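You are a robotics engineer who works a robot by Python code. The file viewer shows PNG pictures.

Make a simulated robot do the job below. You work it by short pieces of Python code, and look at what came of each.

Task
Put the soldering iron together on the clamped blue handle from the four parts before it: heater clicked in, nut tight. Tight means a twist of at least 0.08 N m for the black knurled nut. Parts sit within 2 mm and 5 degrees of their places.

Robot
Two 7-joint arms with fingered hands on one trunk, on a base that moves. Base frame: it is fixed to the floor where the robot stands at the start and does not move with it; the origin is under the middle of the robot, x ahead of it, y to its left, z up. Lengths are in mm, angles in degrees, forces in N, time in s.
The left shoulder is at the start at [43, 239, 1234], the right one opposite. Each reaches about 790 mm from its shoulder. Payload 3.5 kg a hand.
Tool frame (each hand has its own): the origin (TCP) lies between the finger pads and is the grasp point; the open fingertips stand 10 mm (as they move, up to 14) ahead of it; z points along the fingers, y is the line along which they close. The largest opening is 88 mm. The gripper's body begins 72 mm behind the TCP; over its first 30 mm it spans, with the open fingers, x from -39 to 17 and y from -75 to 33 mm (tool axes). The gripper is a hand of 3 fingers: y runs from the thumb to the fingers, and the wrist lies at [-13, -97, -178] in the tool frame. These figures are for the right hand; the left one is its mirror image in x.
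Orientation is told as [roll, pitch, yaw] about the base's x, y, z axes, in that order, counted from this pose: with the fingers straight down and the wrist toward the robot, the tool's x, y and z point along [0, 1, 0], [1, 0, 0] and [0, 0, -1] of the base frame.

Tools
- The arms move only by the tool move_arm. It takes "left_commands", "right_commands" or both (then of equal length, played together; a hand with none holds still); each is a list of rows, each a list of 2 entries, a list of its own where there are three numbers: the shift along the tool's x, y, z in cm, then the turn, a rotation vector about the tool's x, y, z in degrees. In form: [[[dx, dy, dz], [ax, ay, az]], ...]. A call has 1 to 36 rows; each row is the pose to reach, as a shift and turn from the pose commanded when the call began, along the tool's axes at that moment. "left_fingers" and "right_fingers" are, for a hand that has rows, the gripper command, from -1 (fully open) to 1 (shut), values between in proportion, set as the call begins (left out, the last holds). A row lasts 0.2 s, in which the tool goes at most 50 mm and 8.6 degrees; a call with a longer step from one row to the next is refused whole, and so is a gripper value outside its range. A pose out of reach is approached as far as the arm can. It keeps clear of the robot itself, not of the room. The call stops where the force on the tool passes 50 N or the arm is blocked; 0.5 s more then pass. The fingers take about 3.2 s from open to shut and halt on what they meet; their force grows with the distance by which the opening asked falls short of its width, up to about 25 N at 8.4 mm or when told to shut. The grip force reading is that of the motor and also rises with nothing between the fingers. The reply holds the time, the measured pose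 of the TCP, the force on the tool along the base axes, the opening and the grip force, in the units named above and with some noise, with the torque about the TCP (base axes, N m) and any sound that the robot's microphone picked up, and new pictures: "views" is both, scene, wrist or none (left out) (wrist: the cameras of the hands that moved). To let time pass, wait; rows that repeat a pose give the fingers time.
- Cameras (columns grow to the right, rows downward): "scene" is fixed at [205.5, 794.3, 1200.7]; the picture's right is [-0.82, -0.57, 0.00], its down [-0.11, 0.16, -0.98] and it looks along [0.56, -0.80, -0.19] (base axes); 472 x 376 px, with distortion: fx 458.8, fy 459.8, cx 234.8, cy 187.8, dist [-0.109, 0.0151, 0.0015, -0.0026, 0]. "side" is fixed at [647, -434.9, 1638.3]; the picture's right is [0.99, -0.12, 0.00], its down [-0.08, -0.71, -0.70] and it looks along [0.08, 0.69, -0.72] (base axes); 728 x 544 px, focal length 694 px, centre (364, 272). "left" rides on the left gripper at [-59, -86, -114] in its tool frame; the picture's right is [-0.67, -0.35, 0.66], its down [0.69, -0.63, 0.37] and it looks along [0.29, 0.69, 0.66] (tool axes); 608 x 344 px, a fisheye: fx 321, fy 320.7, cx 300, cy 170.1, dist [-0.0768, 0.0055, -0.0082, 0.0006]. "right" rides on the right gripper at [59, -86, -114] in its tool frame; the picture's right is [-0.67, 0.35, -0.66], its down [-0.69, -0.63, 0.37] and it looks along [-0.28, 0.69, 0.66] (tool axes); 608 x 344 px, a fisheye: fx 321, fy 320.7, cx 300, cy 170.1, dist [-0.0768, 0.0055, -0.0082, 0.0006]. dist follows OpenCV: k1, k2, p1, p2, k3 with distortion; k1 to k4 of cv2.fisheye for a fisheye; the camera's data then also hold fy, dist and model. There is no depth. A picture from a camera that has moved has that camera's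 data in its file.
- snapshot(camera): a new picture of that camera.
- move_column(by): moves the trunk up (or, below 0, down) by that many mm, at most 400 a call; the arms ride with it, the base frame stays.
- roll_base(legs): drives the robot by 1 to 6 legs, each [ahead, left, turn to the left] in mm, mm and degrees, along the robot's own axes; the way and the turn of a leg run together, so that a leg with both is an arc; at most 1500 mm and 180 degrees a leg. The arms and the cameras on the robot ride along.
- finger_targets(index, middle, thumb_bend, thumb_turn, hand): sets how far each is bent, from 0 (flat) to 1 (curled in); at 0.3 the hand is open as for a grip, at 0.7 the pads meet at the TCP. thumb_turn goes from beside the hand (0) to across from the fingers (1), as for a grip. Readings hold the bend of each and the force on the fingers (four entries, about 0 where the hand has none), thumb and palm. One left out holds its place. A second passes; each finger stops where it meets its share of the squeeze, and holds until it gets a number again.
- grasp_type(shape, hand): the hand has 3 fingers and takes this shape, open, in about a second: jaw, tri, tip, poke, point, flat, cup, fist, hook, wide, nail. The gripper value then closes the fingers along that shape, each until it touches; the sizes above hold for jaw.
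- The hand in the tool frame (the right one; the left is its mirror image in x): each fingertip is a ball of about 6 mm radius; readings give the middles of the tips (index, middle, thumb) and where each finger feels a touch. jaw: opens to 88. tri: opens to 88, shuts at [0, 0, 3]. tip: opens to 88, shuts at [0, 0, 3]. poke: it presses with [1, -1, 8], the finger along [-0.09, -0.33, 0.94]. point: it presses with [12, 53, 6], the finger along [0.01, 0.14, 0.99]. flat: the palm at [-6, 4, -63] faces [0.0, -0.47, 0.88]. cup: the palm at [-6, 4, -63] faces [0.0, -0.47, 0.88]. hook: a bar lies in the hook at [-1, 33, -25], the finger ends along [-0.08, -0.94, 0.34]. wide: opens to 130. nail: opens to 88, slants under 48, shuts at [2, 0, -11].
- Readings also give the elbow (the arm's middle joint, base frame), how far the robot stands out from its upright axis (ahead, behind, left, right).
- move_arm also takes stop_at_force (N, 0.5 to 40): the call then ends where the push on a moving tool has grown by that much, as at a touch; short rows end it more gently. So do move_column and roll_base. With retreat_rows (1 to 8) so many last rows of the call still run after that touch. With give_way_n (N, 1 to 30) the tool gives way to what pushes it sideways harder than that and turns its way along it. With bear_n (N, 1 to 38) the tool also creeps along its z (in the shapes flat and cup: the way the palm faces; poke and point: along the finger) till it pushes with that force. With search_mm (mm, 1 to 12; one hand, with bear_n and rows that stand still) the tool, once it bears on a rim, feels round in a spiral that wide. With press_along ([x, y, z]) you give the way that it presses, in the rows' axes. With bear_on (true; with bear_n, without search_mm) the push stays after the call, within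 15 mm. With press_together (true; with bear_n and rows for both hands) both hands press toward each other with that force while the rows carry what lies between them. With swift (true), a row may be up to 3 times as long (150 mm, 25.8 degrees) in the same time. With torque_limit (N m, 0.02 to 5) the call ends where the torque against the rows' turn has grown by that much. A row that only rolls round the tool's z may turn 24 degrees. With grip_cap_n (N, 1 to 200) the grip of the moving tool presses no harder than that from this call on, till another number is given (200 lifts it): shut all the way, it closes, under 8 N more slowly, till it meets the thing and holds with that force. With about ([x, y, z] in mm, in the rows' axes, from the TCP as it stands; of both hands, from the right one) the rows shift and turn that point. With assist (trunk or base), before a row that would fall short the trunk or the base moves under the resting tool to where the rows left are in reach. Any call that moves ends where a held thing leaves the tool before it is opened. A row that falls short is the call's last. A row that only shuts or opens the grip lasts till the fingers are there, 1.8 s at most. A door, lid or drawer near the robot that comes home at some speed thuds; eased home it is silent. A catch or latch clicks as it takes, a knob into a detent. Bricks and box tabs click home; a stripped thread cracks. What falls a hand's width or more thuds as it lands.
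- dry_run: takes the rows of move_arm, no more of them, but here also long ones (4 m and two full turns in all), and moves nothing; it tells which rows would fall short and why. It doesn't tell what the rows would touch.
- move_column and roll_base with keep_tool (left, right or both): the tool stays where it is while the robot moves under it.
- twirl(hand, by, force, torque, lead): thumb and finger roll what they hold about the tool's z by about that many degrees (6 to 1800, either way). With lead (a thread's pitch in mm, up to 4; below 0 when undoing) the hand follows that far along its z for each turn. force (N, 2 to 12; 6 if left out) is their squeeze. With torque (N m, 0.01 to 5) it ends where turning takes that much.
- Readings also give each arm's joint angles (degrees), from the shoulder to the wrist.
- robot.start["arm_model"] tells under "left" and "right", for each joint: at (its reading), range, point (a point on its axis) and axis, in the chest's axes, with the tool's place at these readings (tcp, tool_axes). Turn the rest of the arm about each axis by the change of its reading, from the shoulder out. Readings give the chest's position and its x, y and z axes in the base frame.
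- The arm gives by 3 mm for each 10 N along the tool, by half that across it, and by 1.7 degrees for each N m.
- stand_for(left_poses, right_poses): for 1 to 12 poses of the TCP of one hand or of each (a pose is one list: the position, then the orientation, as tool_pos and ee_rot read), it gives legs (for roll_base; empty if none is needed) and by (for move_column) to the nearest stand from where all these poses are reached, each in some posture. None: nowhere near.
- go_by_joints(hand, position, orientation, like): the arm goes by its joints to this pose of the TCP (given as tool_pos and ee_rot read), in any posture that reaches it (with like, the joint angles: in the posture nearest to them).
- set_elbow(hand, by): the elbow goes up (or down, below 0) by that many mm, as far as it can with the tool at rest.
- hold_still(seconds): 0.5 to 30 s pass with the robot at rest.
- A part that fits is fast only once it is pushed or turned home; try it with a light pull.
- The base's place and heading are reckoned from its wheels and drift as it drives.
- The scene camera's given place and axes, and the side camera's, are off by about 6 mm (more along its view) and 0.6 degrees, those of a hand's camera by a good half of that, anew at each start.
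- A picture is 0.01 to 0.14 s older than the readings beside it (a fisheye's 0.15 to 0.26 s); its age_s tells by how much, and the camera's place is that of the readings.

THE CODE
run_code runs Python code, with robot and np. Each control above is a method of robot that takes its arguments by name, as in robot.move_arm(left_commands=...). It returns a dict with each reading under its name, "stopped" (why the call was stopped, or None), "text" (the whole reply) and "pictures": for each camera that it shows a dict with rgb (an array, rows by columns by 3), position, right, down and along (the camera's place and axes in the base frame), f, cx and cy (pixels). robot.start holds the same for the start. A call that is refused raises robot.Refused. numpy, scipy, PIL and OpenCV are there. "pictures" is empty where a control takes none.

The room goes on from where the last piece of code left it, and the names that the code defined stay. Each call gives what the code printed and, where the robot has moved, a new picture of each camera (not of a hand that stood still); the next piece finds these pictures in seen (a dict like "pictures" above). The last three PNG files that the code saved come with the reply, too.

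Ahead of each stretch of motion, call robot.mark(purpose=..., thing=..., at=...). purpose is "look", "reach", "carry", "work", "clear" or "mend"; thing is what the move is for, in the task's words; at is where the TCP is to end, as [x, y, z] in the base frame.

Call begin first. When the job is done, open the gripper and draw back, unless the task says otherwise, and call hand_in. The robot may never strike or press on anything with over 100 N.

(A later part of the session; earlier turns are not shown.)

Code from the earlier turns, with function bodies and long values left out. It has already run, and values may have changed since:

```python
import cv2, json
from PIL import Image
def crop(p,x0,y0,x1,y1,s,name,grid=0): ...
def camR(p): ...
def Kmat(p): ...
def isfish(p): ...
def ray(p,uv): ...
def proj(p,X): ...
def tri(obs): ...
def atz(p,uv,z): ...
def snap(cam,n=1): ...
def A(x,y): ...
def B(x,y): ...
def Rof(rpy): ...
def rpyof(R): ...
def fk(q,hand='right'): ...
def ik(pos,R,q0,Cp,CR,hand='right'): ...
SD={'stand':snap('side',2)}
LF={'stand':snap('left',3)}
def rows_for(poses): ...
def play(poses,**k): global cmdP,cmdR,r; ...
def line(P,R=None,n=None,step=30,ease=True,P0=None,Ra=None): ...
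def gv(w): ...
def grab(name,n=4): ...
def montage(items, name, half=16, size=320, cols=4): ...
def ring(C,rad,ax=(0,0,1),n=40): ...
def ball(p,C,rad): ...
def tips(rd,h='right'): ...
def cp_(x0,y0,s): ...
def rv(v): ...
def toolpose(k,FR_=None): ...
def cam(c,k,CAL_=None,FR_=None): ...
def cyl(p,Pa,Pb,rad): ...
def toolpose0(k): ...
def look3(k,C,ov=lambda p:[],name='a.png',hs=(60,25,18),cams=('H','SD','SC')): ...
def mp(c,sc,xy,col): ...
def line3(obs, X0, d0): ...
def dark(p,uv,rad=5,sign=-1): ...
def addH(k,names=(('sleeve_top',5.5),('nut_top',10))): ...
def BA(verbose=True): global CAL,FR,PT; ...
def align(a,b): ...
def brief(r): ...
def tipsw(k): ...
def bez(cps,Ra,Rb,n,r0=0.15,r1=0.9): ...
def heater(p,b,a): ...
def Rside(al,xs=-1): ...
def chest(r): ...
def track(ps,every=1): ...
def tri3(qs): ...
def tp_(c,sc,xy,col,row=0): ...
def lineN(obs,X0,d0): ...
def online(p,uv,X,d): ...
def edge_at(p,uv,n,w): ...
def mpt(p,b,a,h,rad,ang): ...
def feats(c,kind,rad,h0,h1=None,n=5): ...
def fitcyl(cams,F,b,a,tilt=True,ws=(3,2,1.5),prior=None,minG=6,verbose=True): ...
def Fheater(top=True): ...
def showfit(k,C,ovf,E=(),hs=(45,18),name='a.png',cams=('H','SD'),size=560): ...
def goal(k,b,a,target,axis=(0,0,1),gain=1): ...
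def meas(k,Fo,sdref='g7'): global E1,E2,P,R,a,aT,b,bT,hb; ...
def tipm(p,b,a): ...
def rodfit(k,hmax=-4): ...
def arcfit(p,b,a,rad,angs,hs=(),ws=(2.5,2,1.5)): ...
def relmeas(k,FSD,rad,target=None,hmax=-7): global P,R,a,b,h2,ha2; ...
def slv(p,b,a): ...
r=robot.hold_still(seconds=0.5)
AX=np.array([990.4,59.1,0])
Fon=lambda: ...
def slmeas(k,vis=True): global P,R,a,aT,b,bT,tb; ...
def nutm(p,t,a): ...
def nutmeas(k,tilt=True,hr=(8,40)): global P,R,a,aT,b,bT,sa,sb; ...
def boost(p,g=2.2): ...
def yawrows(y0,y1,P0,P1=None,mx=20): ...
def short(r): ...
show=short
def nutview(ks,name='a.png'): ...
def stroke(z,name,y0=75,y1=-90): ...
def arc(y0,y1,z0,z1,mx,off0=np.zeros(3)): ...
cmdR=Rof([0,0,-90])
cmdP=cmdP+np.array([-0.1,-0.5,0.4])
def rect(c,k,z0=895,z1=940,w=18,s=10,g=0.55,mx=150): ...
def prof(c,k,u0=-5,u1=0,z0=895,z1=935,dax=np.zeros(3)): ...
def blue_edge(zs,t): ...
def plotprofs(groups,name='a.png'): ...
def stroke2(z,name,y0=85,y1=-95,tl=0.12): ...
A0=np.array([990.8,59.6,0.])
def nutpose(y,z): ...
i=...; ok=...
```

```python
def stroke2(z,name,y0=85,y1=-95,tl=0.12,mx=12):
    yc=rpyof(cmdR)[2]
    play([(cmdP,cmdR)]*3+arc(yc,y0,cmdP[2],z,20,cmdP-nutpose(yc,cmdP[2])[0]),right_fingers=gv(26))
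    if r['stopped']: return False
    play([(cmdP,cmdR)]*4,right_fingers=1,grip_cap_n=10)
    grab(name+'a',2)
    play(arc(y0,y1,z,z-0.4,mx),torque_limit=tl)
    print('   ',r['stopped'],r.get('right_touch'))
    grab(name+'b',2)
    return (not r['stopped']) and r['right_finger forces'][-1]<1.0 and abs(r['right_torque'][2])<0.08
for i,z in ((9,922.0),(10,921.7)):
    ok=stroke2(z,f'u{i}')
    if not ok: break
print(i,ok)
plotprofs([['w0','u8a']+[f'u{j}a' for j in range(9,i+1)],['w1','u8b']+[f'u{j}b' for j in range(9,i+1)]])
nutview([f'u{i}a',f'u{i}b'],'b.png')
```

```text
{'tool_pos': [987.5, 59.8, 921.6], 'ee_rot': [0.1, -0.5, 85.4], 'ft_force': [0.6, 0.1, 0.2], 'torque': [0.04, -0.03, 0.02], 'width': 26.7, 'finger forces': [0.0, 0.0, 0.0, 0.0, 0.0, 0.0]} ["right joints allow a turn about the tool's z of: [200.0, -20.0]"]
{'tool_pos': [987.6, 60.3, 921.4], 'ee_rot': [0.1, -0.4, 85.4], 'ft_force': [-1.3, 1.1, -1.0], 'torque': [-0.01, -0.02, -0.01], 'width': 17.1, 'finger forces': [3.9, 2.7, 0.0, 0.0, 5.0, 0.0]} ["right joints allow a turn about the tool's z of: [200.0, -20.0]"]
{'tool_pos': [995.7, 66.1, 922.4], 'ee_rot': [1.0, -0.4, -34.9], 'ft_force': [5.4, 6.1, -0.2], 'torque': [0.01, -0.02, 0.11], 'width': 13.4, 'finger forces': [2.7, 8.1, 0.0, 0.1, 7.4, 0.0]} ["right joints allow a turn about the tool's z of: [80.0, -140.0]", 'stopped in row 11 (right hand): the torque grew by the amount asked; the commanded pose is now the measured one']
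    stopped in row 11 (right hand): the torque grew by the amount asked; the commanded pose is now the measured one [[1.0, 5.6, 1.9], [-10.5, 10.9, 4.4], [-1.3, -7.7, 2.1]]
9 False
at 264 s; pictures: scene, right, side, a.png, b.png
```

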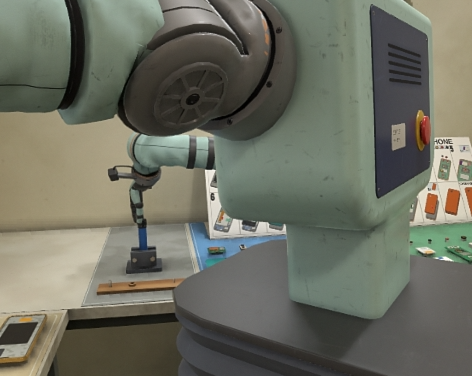

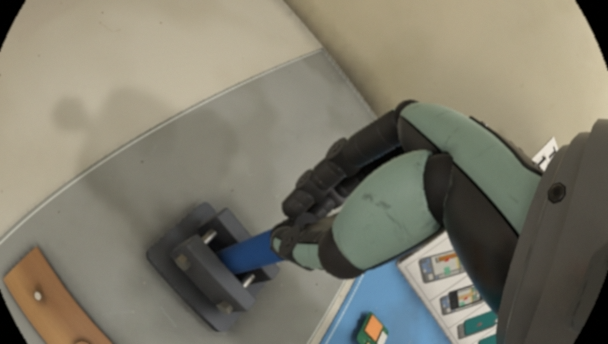

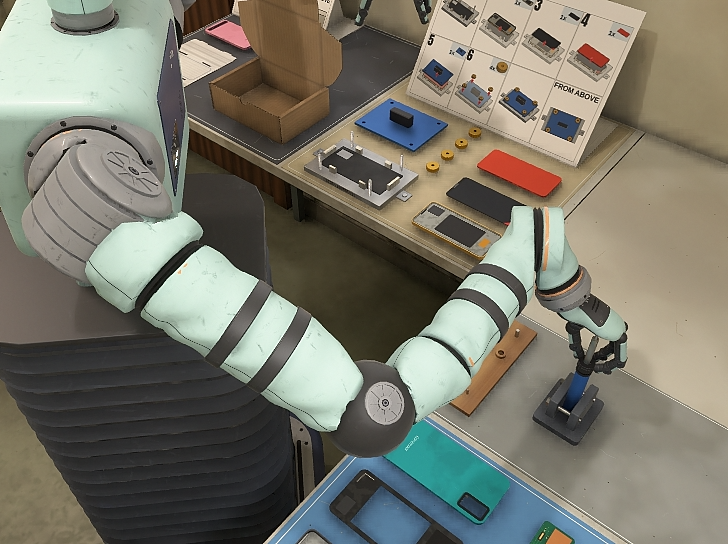

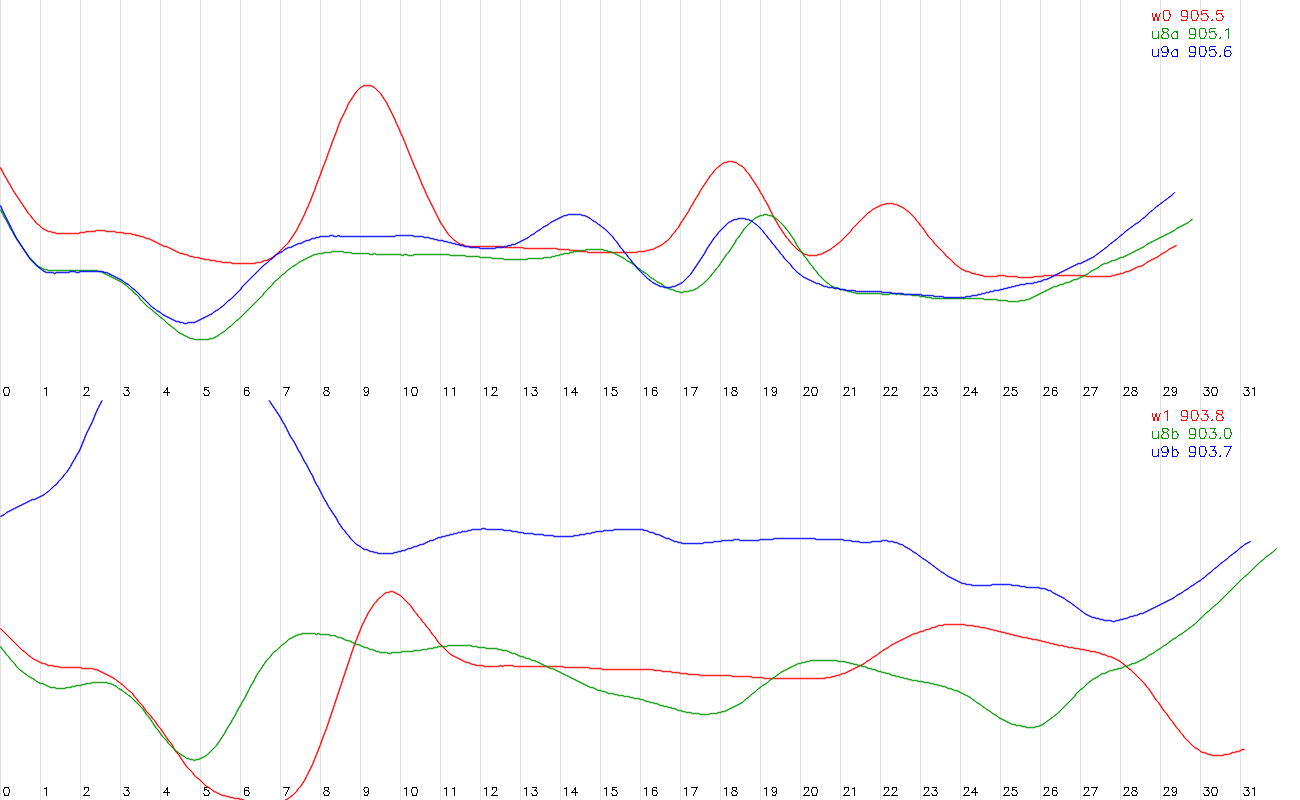

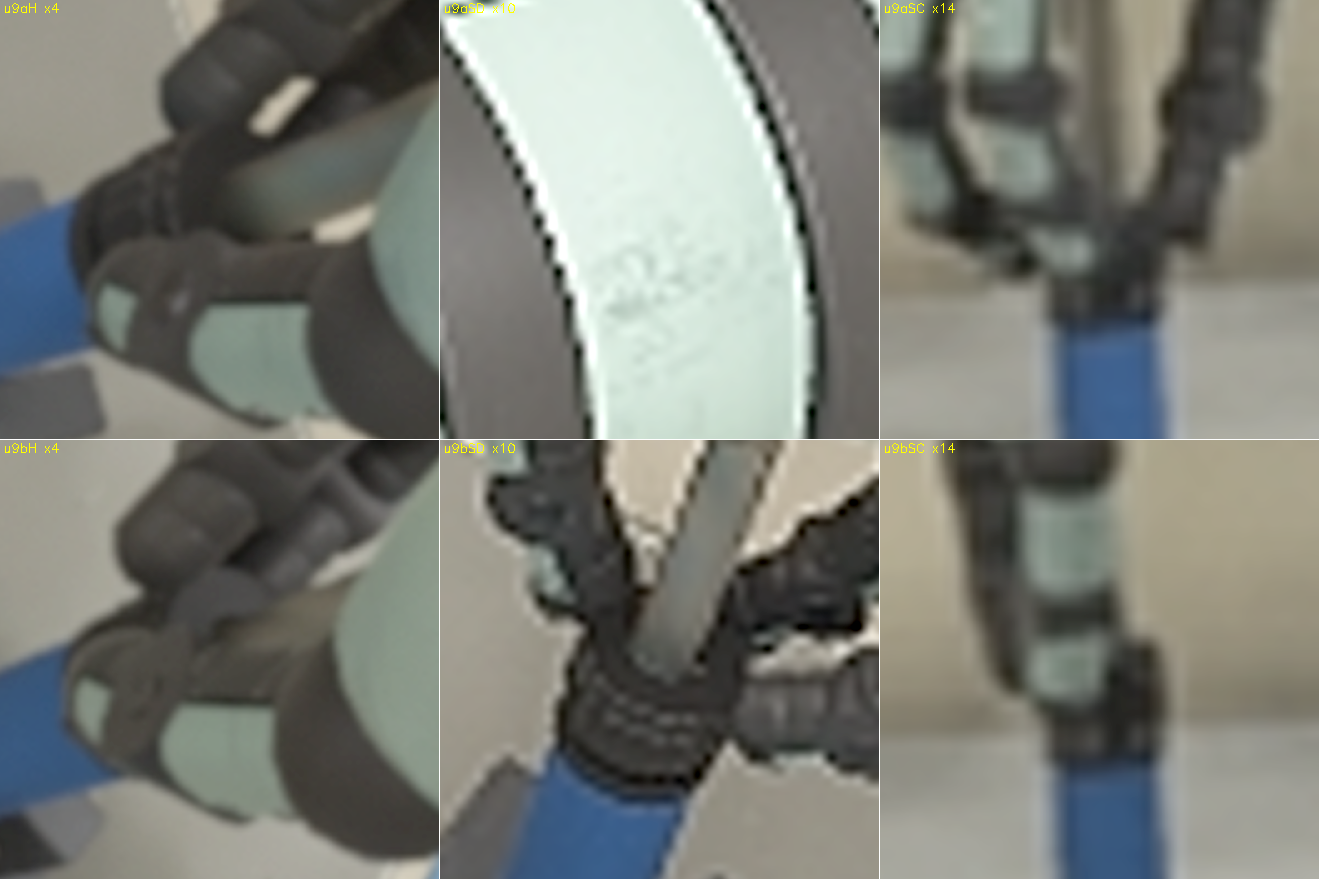

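```python
def tq(n=8):
    out=[]
    for _ in range(n):
        q=robot.snapshot(camera='scene')
        if 'right_torque' not in q: print(list(q.keys()));return None
        P=np.array(q['right_tool_pos']);F=np.array(q['right_ft_force']);T=np.array(q['right_torque'])
        out.append(np.r_[T[2]+np.cross((P-AX)/1000,F)[2],T,F,P])
    out=np.array(out);print('axis torque',out[:,0].round(3),'mean',out.mean(0).round(3));return out
o=tq(10)
brief(r)
```

```text
['stopped', 'text', 'taken', 'pictures']
right_tool_pos: [995.7, 66.1, 922.4]
right_ee_rot: [1.0, -0.4, -34.9]
right_ft_force: [5.4, 6.1, -0.2]
right_torque: [0.01, -0.02, 0.11]
right_width: 13.4
right_gripper_force: 9.9
right_shape: jaw
right_bend: [0.7, 0.62, 0.63, 1.0]
right_finger forces: [2.7, 8.1, 0.0, 0.1, 7.4, 0.0]
right_fingertips: [[4.2, 7.5, 1.2], [-9.1, 15.0, 3.9], [0.2, -12.1, 2.3]]
right_touch: [[1.0, 5.6, 1.9], [-10.5, 10.9, 4.4], [-1.3, -7.7, 2.1]]
stopped in row 11 (right hand): the torque grew by the amount asked; the commanded pose is now the measured one
at 264 s; pictures: none, as the robot has not moved
```

```python
A0=np.array([990.6,59.3,0.])
def nutpose(y,z):
    R=Rof([0,0,y]);return (A0+[0,0,z]+R@np.array([1.6,-0.3,0]),R)
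robot.mark(purpose="work",thing="nut",at=nutpose(5,920.4)[0].tolist())
P,R=nutpose(5,920.6)
play([(cmdP,cmdR)]*3+line(P,R,8),right_fingers=gv(28))
print('want',P)
grab('v0',3)
nutview(['n6','v0'])
```

```text
{'tool_pos': [987.8, 59.6, 920.1], 'ee_rot': [0.0, 0.2, 5.5], 'ft_force': [0.1, -0.1, 0.2], 'torque': [0.0, 0.02, 0.02], 'width': 27.2, 'finger forces': [0.0, 0.0, 0.1, 0.1, 0.0, 0.0]} ["right joints allow a turn about the tool's z of: [120.0, -100.0]"]
want [990.16  60.87 920.6 ]
at 269 s; pictures: scene, right, side, a.png
```

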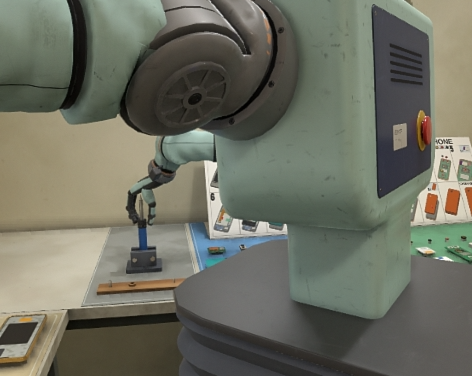

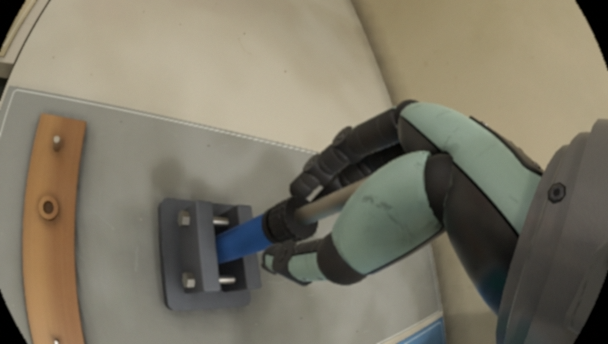

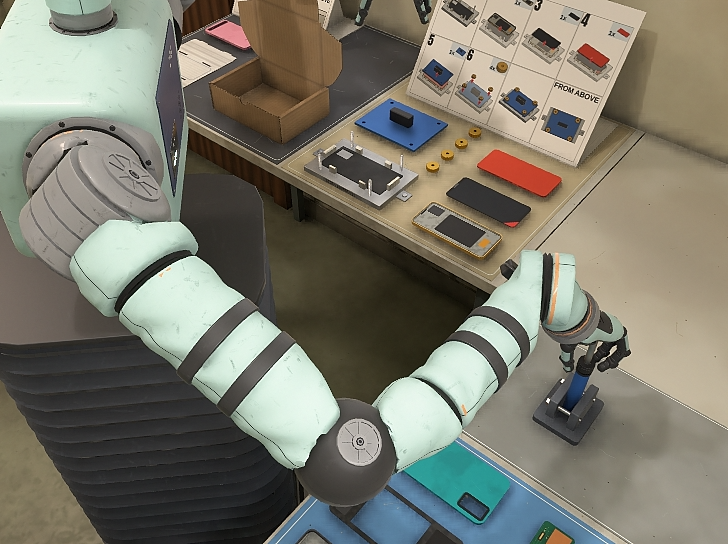

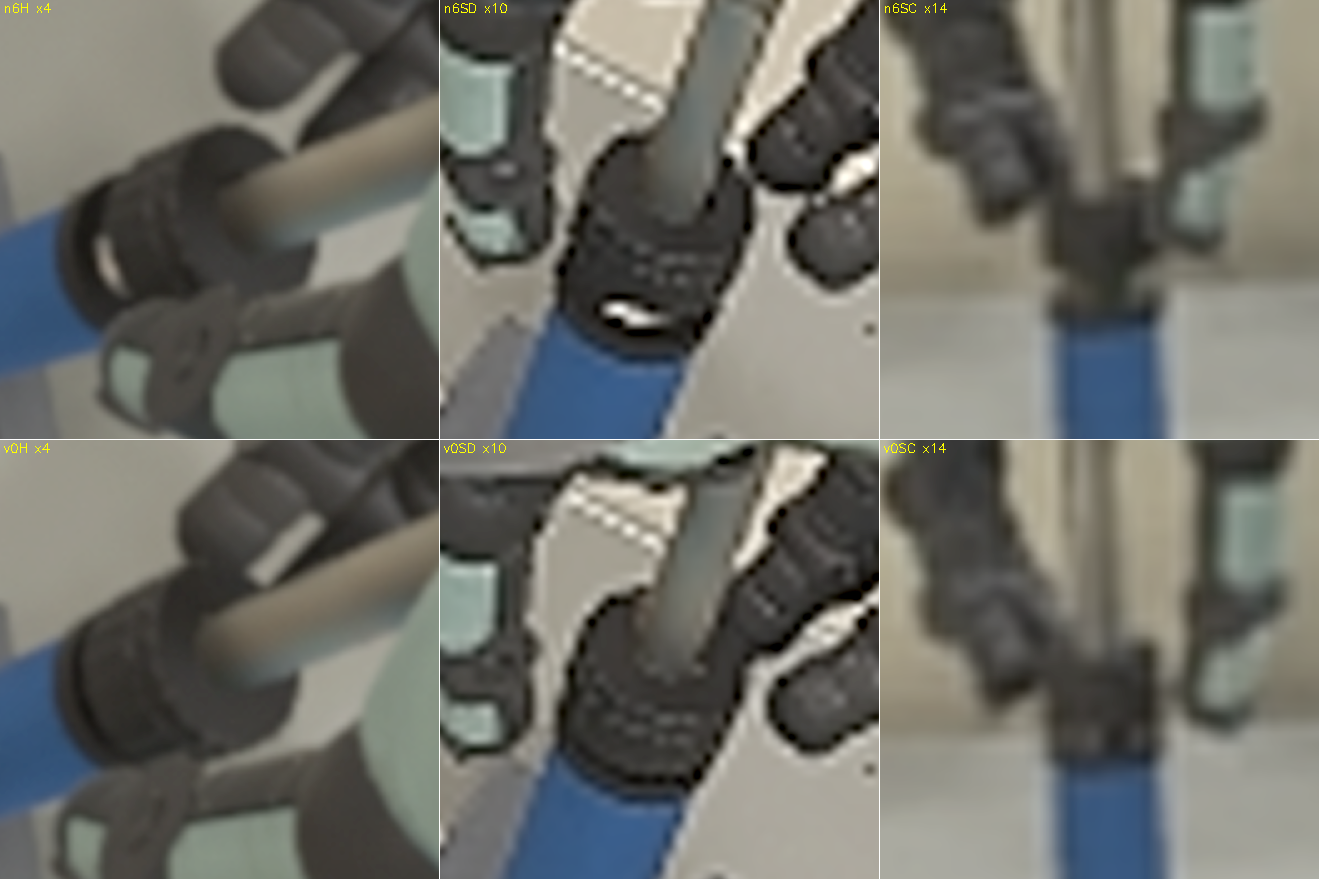

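```python
cmdP=cmdP-np.array([2.0,0.9,0.3])
P,R=nutpose(5,920.6)
play([(P,R)]*7,right_fingers=1,grip_cap_n=14)
brief(r)
grab('v1',3)
t0=r['right_torque'][2]
if r['right_finger forces'][-1]<1 and min(r['right_finger forces'][:2])>2:
    play([nutpose(5-2.5*(j+1),920.6) for j in range(28)],torque_limit=0.15)
    brief(r)
    grab('v2',3)
    nutview(['v1','v2'])
```

```text
{'tool_pos': [991.7, 60.3, 919.6], 'ee_rot': [0.0, 0.1, 5.3], 'ft_force': [0.7, -0.4, -0.3], 'torque': [0.05, -0.02, -0.01], 'width': 16.8, 'finger forces': [4.4, 3.8, 0.1, 0.0, 6.9, 0.0]} ["right joints allow a turn about the tool's z of: [110.0, -100.0]"]
right_tool_pos: [991.7, 60.3, 919.6]
right_ee_rot: [0.0, 0.1, 5.3]
right_ft_force: [0.7, -0.4, -0.3]
right_mean force: [0.56, -0.02, 0.26]
right_torque: [0.05, -0.02, -0.01]
right_width: 16.8
right_gripper_force: 10.7
right_shape: jaw
right_bend: [0.64, 0.64, 0.61, 1.0]
right_finger forces: [4.4, 3.8, 0.1, 0.0, 6.9, 0.0]
right_fingertips: [[5.1, 12.8, 2.7], [-9.1, 12.1, 4.1], [-0.2, -14.8, 1.7]]
right_touch: [[3.7, 9.6, 3.0], [-6.9, 8.5, 3.9], [-0.3, -10.2, 2.8]]
{'tool_pos': [992.8, 62.3, 920.5], 'ee_rot': [0.1, 0.1, -17.0], 'ft_force': [3.1, 2.7, -0.1], 'torque': [0.01, 0.02, 0.14], 'width': 14.9, 'finger forces': [5.7, 8.0, 0.0, 0.0, 9.5, 0.1]} ["right joints allow a turn about the tool's z of: [90.0, -120.0]", 'stopped in row 10 (right hand): the torque grew by the amount asked; the commanded pose is now the measured one']
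right_tool_pos: [992.8, 62.3, 920.5]
right_ee_rot: [0.1, 0.1, -17.0]
right_ft_force: [3.1, 2.7, -0.1]
right_torque: [0.01, 0.02, 0.14]
right_width: 14.9
right_gripper_force: 14.5
right_shape: jaw
right_bend: [0.66, 0.63, 0.62, 1.0]
right_finger forces: [5.7, 8.0, 0.0, 0.0, 9.5, 0.1]
right_fingertips: [[5.6, 10.8, 3.1], [-9.2, 12.7, 4.8], [1.3, -14.5, 1.7]]
right_touch: [[3.3, 8.3, 2.7], [-8.6, 9.9, 4.2], [0.3, -10.2, 1.9]]
stopped in row 10 (right hand): the torque grew by the amount asked; the commanded pose is now the measured one
at 274 s; pictures: scene, right, side, a.png
```

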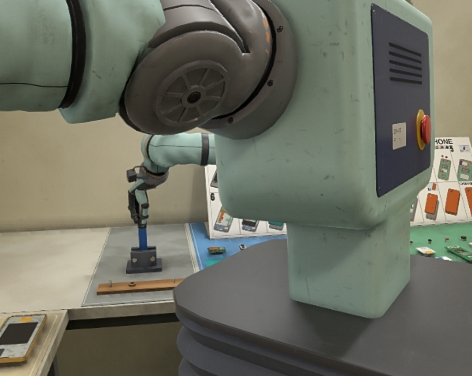

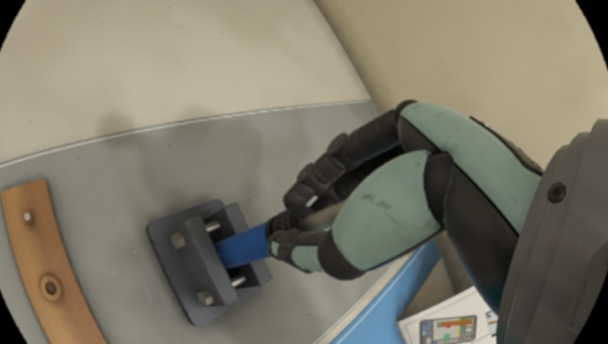

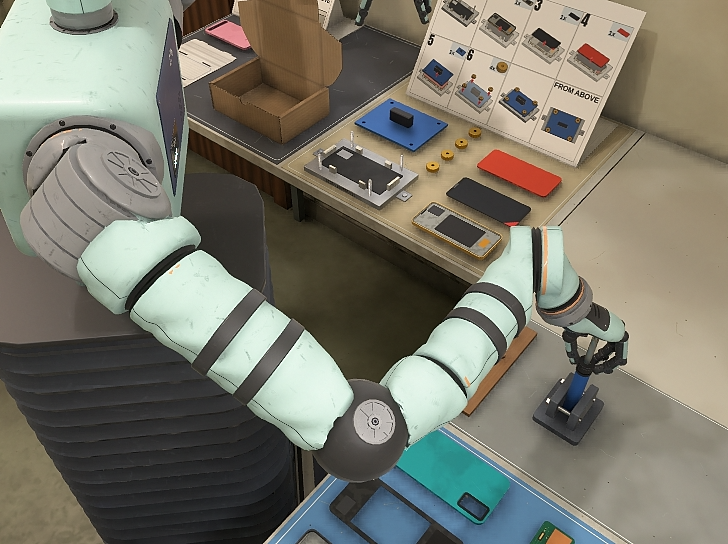

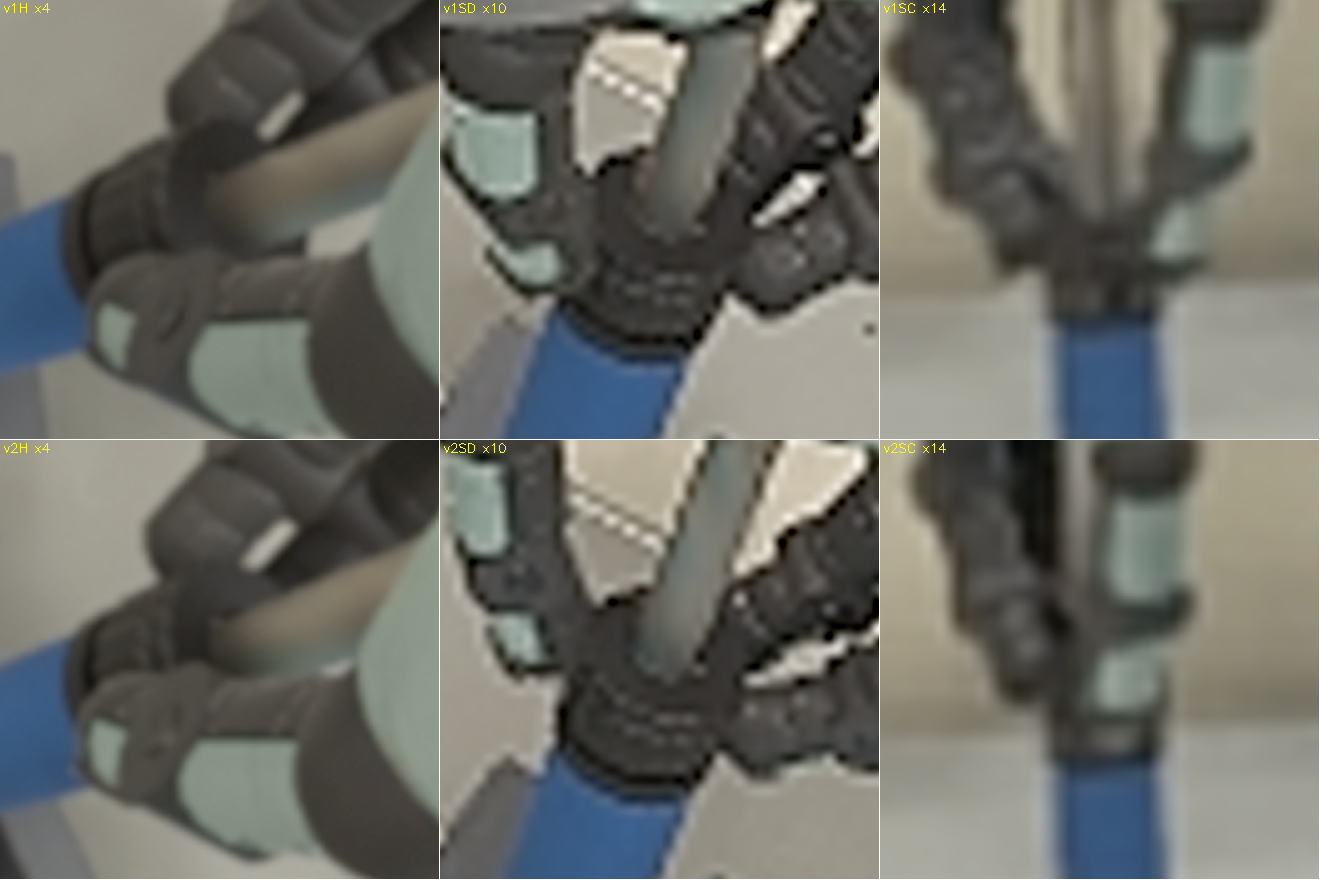

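```python
T=[]
for _ in range(3):
    r=robot.hold_still(seconds=0.5)
    P=np.array(r['right_tool_pos']);F=np.array(r['right_ft_force']);t=np.array(r['right_torque'])
    T.append(t[2]+np.cross((P-AX)/1000,F)[2]);show(r)
print(np.round(T,3),np.mean(T))
```

```text
{'tool_pos': [992.8, 62.4, 920.5], 'ee_rot': [0.1, 0.1, -17.0], 'ft_force': [2.9, 2.3, -0.5], 'torque': [0.0, 0.0, 0.12], 'width': 14.9, 'finger forces': [5.5, 8.0, 0.1, 0.0, 9.5, 0.0]} []
{'tool_pos': [992.8, 62.4, 920.5], 'ee_rot': [0.0, 0.1, -17.0], 'ft_force': [2.1, 1.9, -0.5], 'torque': [0.03, 0.01, 0.13], 'width': 14.9, 'finger forces': [5.4, 8.3, 0.1, 0.0, 9.5, 0.0]} []
{'tool_pos': [992.8, 62.4, 920.5], 'ee_rot': [0.0, 0.1, -17.0], 'ft_force': [4.0, 2.8, -0.4], 'torque': [0.0, -0.03, 0.12], 'width': 14.9, 'finger forces': [5.4, 8.1, 0.0, 0.1, 9.5, 0.1]} []
[0.12 0.13 0.11] 0.11903333333333328
at 276 s; pictures: scene, side
```

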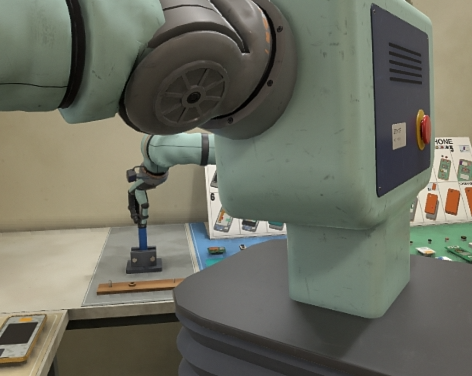

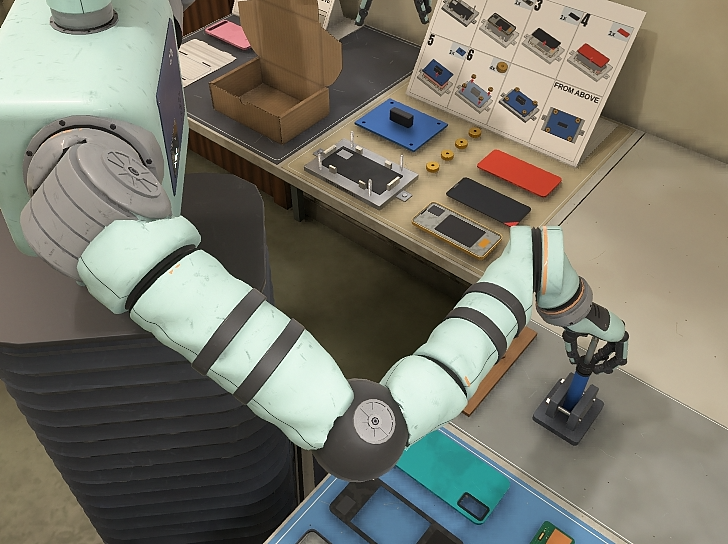

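```python
end=np.array([940.,62.,1075.])
robot.mark(purpose="clear",thing="nut",at=end.tolist())
P0=cmdP.copy();R=cmdR
pts=[P0]*4+[P0+[-0.5,-0.5,4],P0+[-1,-1,14],P0+[-1,-1,30],P0+[-1,-1,50],P0+[-1,-1,72],P0+[-2,-1,94],P0+[-8,-1,114],P0+[-20,-1,131],P0+[-34,-1,144],P0+[-47,-0.5,152],end]
play([(p,R) for p in pts],right_fingers=-1)
grab('z0',6)
it=[]
for c,hf in(('H',60),('SD',50),('SC',32),('LF',40)):
    for k in ('n1','z0'):
        try: p=cam(c,k)
        except Exception: p=LF[k]
        it.append((p,proj(p,AX+[0,0,935]),k+c,[],hf))
montage(it,'a.png',size=380,cols=4)
```

```text
{'tool_pos': [940.2, 60.7, 1074.1], 'ee_rot': [0.1, 0.1, -17.2], 'ft_force': [0.1, -1.2, -0.2], 'torque': [0.0, -0.02, 0.0], 'width': 82.3, 'finger forces': [0.0, 0.1, 0.0, 0.0, 0.0, 0.2]} ["right joints allow a turn about the tool's z of: [40.0, -140.0]"]
at 281 s; pictures: scene, right, side, a.png
```

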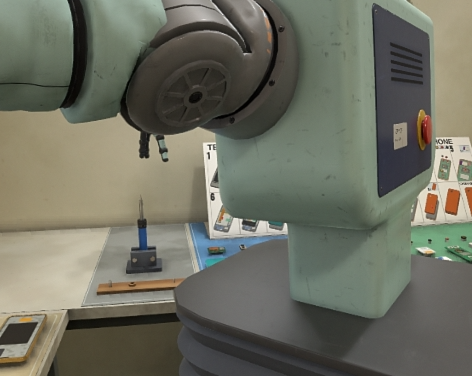

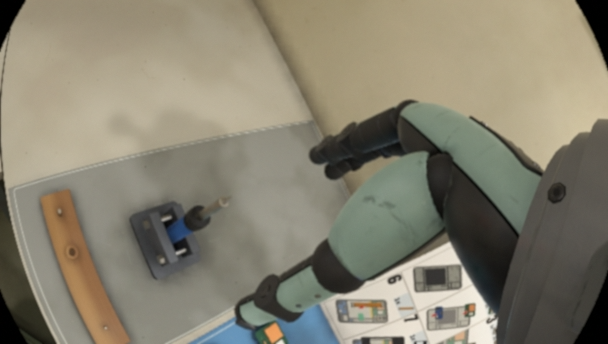

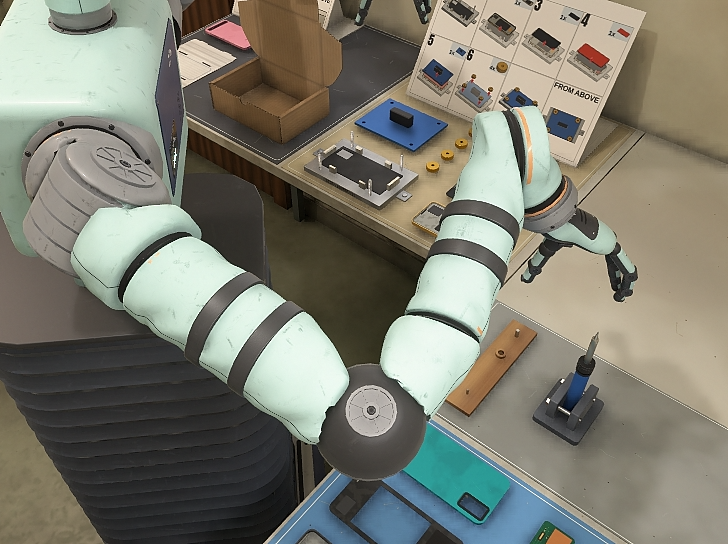

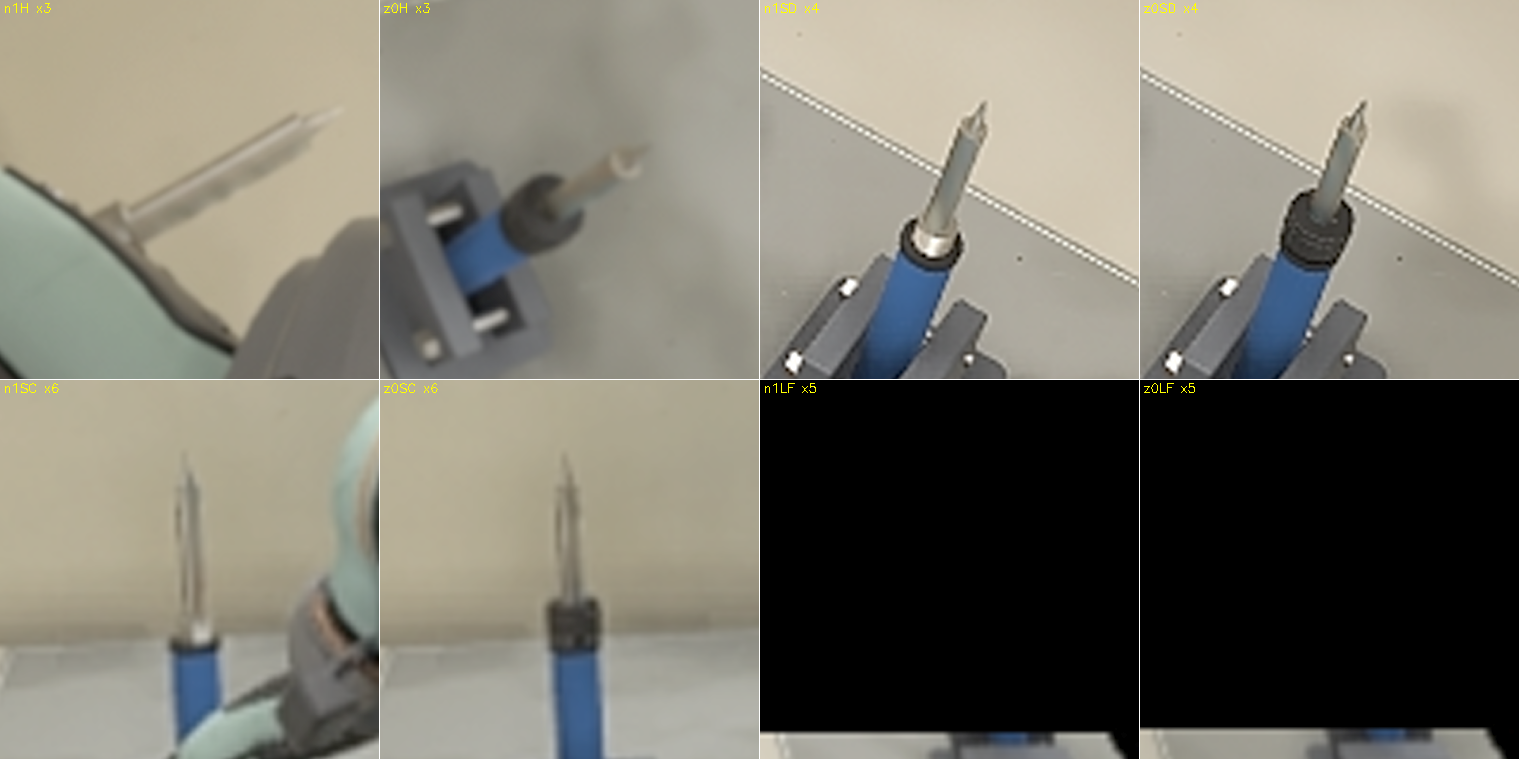

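```python
a=robot.start['pictures']['side']['rgb'];b=SD['z0']['rgb'].astype(np.uint8)
d=np.clip(np.abs(a.astype(int)-b)*3,0,255).astype(np.uint8)
Image.fromarray(np.vstack([np.hstack([a,b]),np.hstack([d,cv2.resize(b[300:460,440:654],(728,544),interpolation=cv2.INTER_CUBIC)])])).save('a.png')
```

```text
at 281 s; pictures: a.png
```

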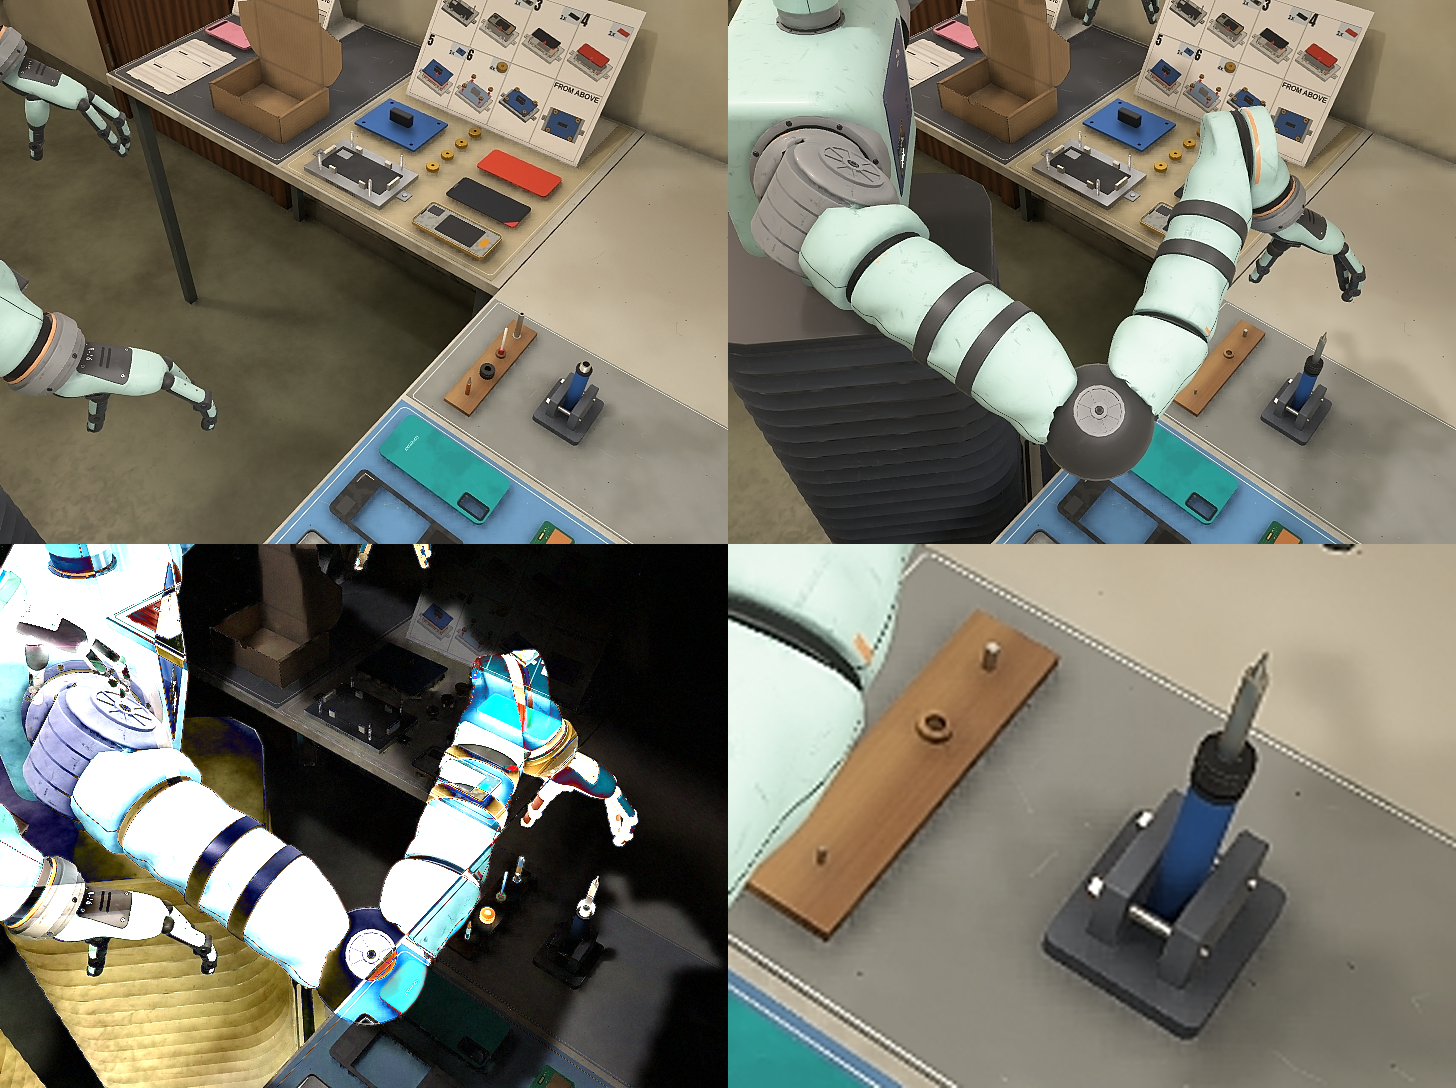

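Request:
hand_in()

```text
Handed in.
```

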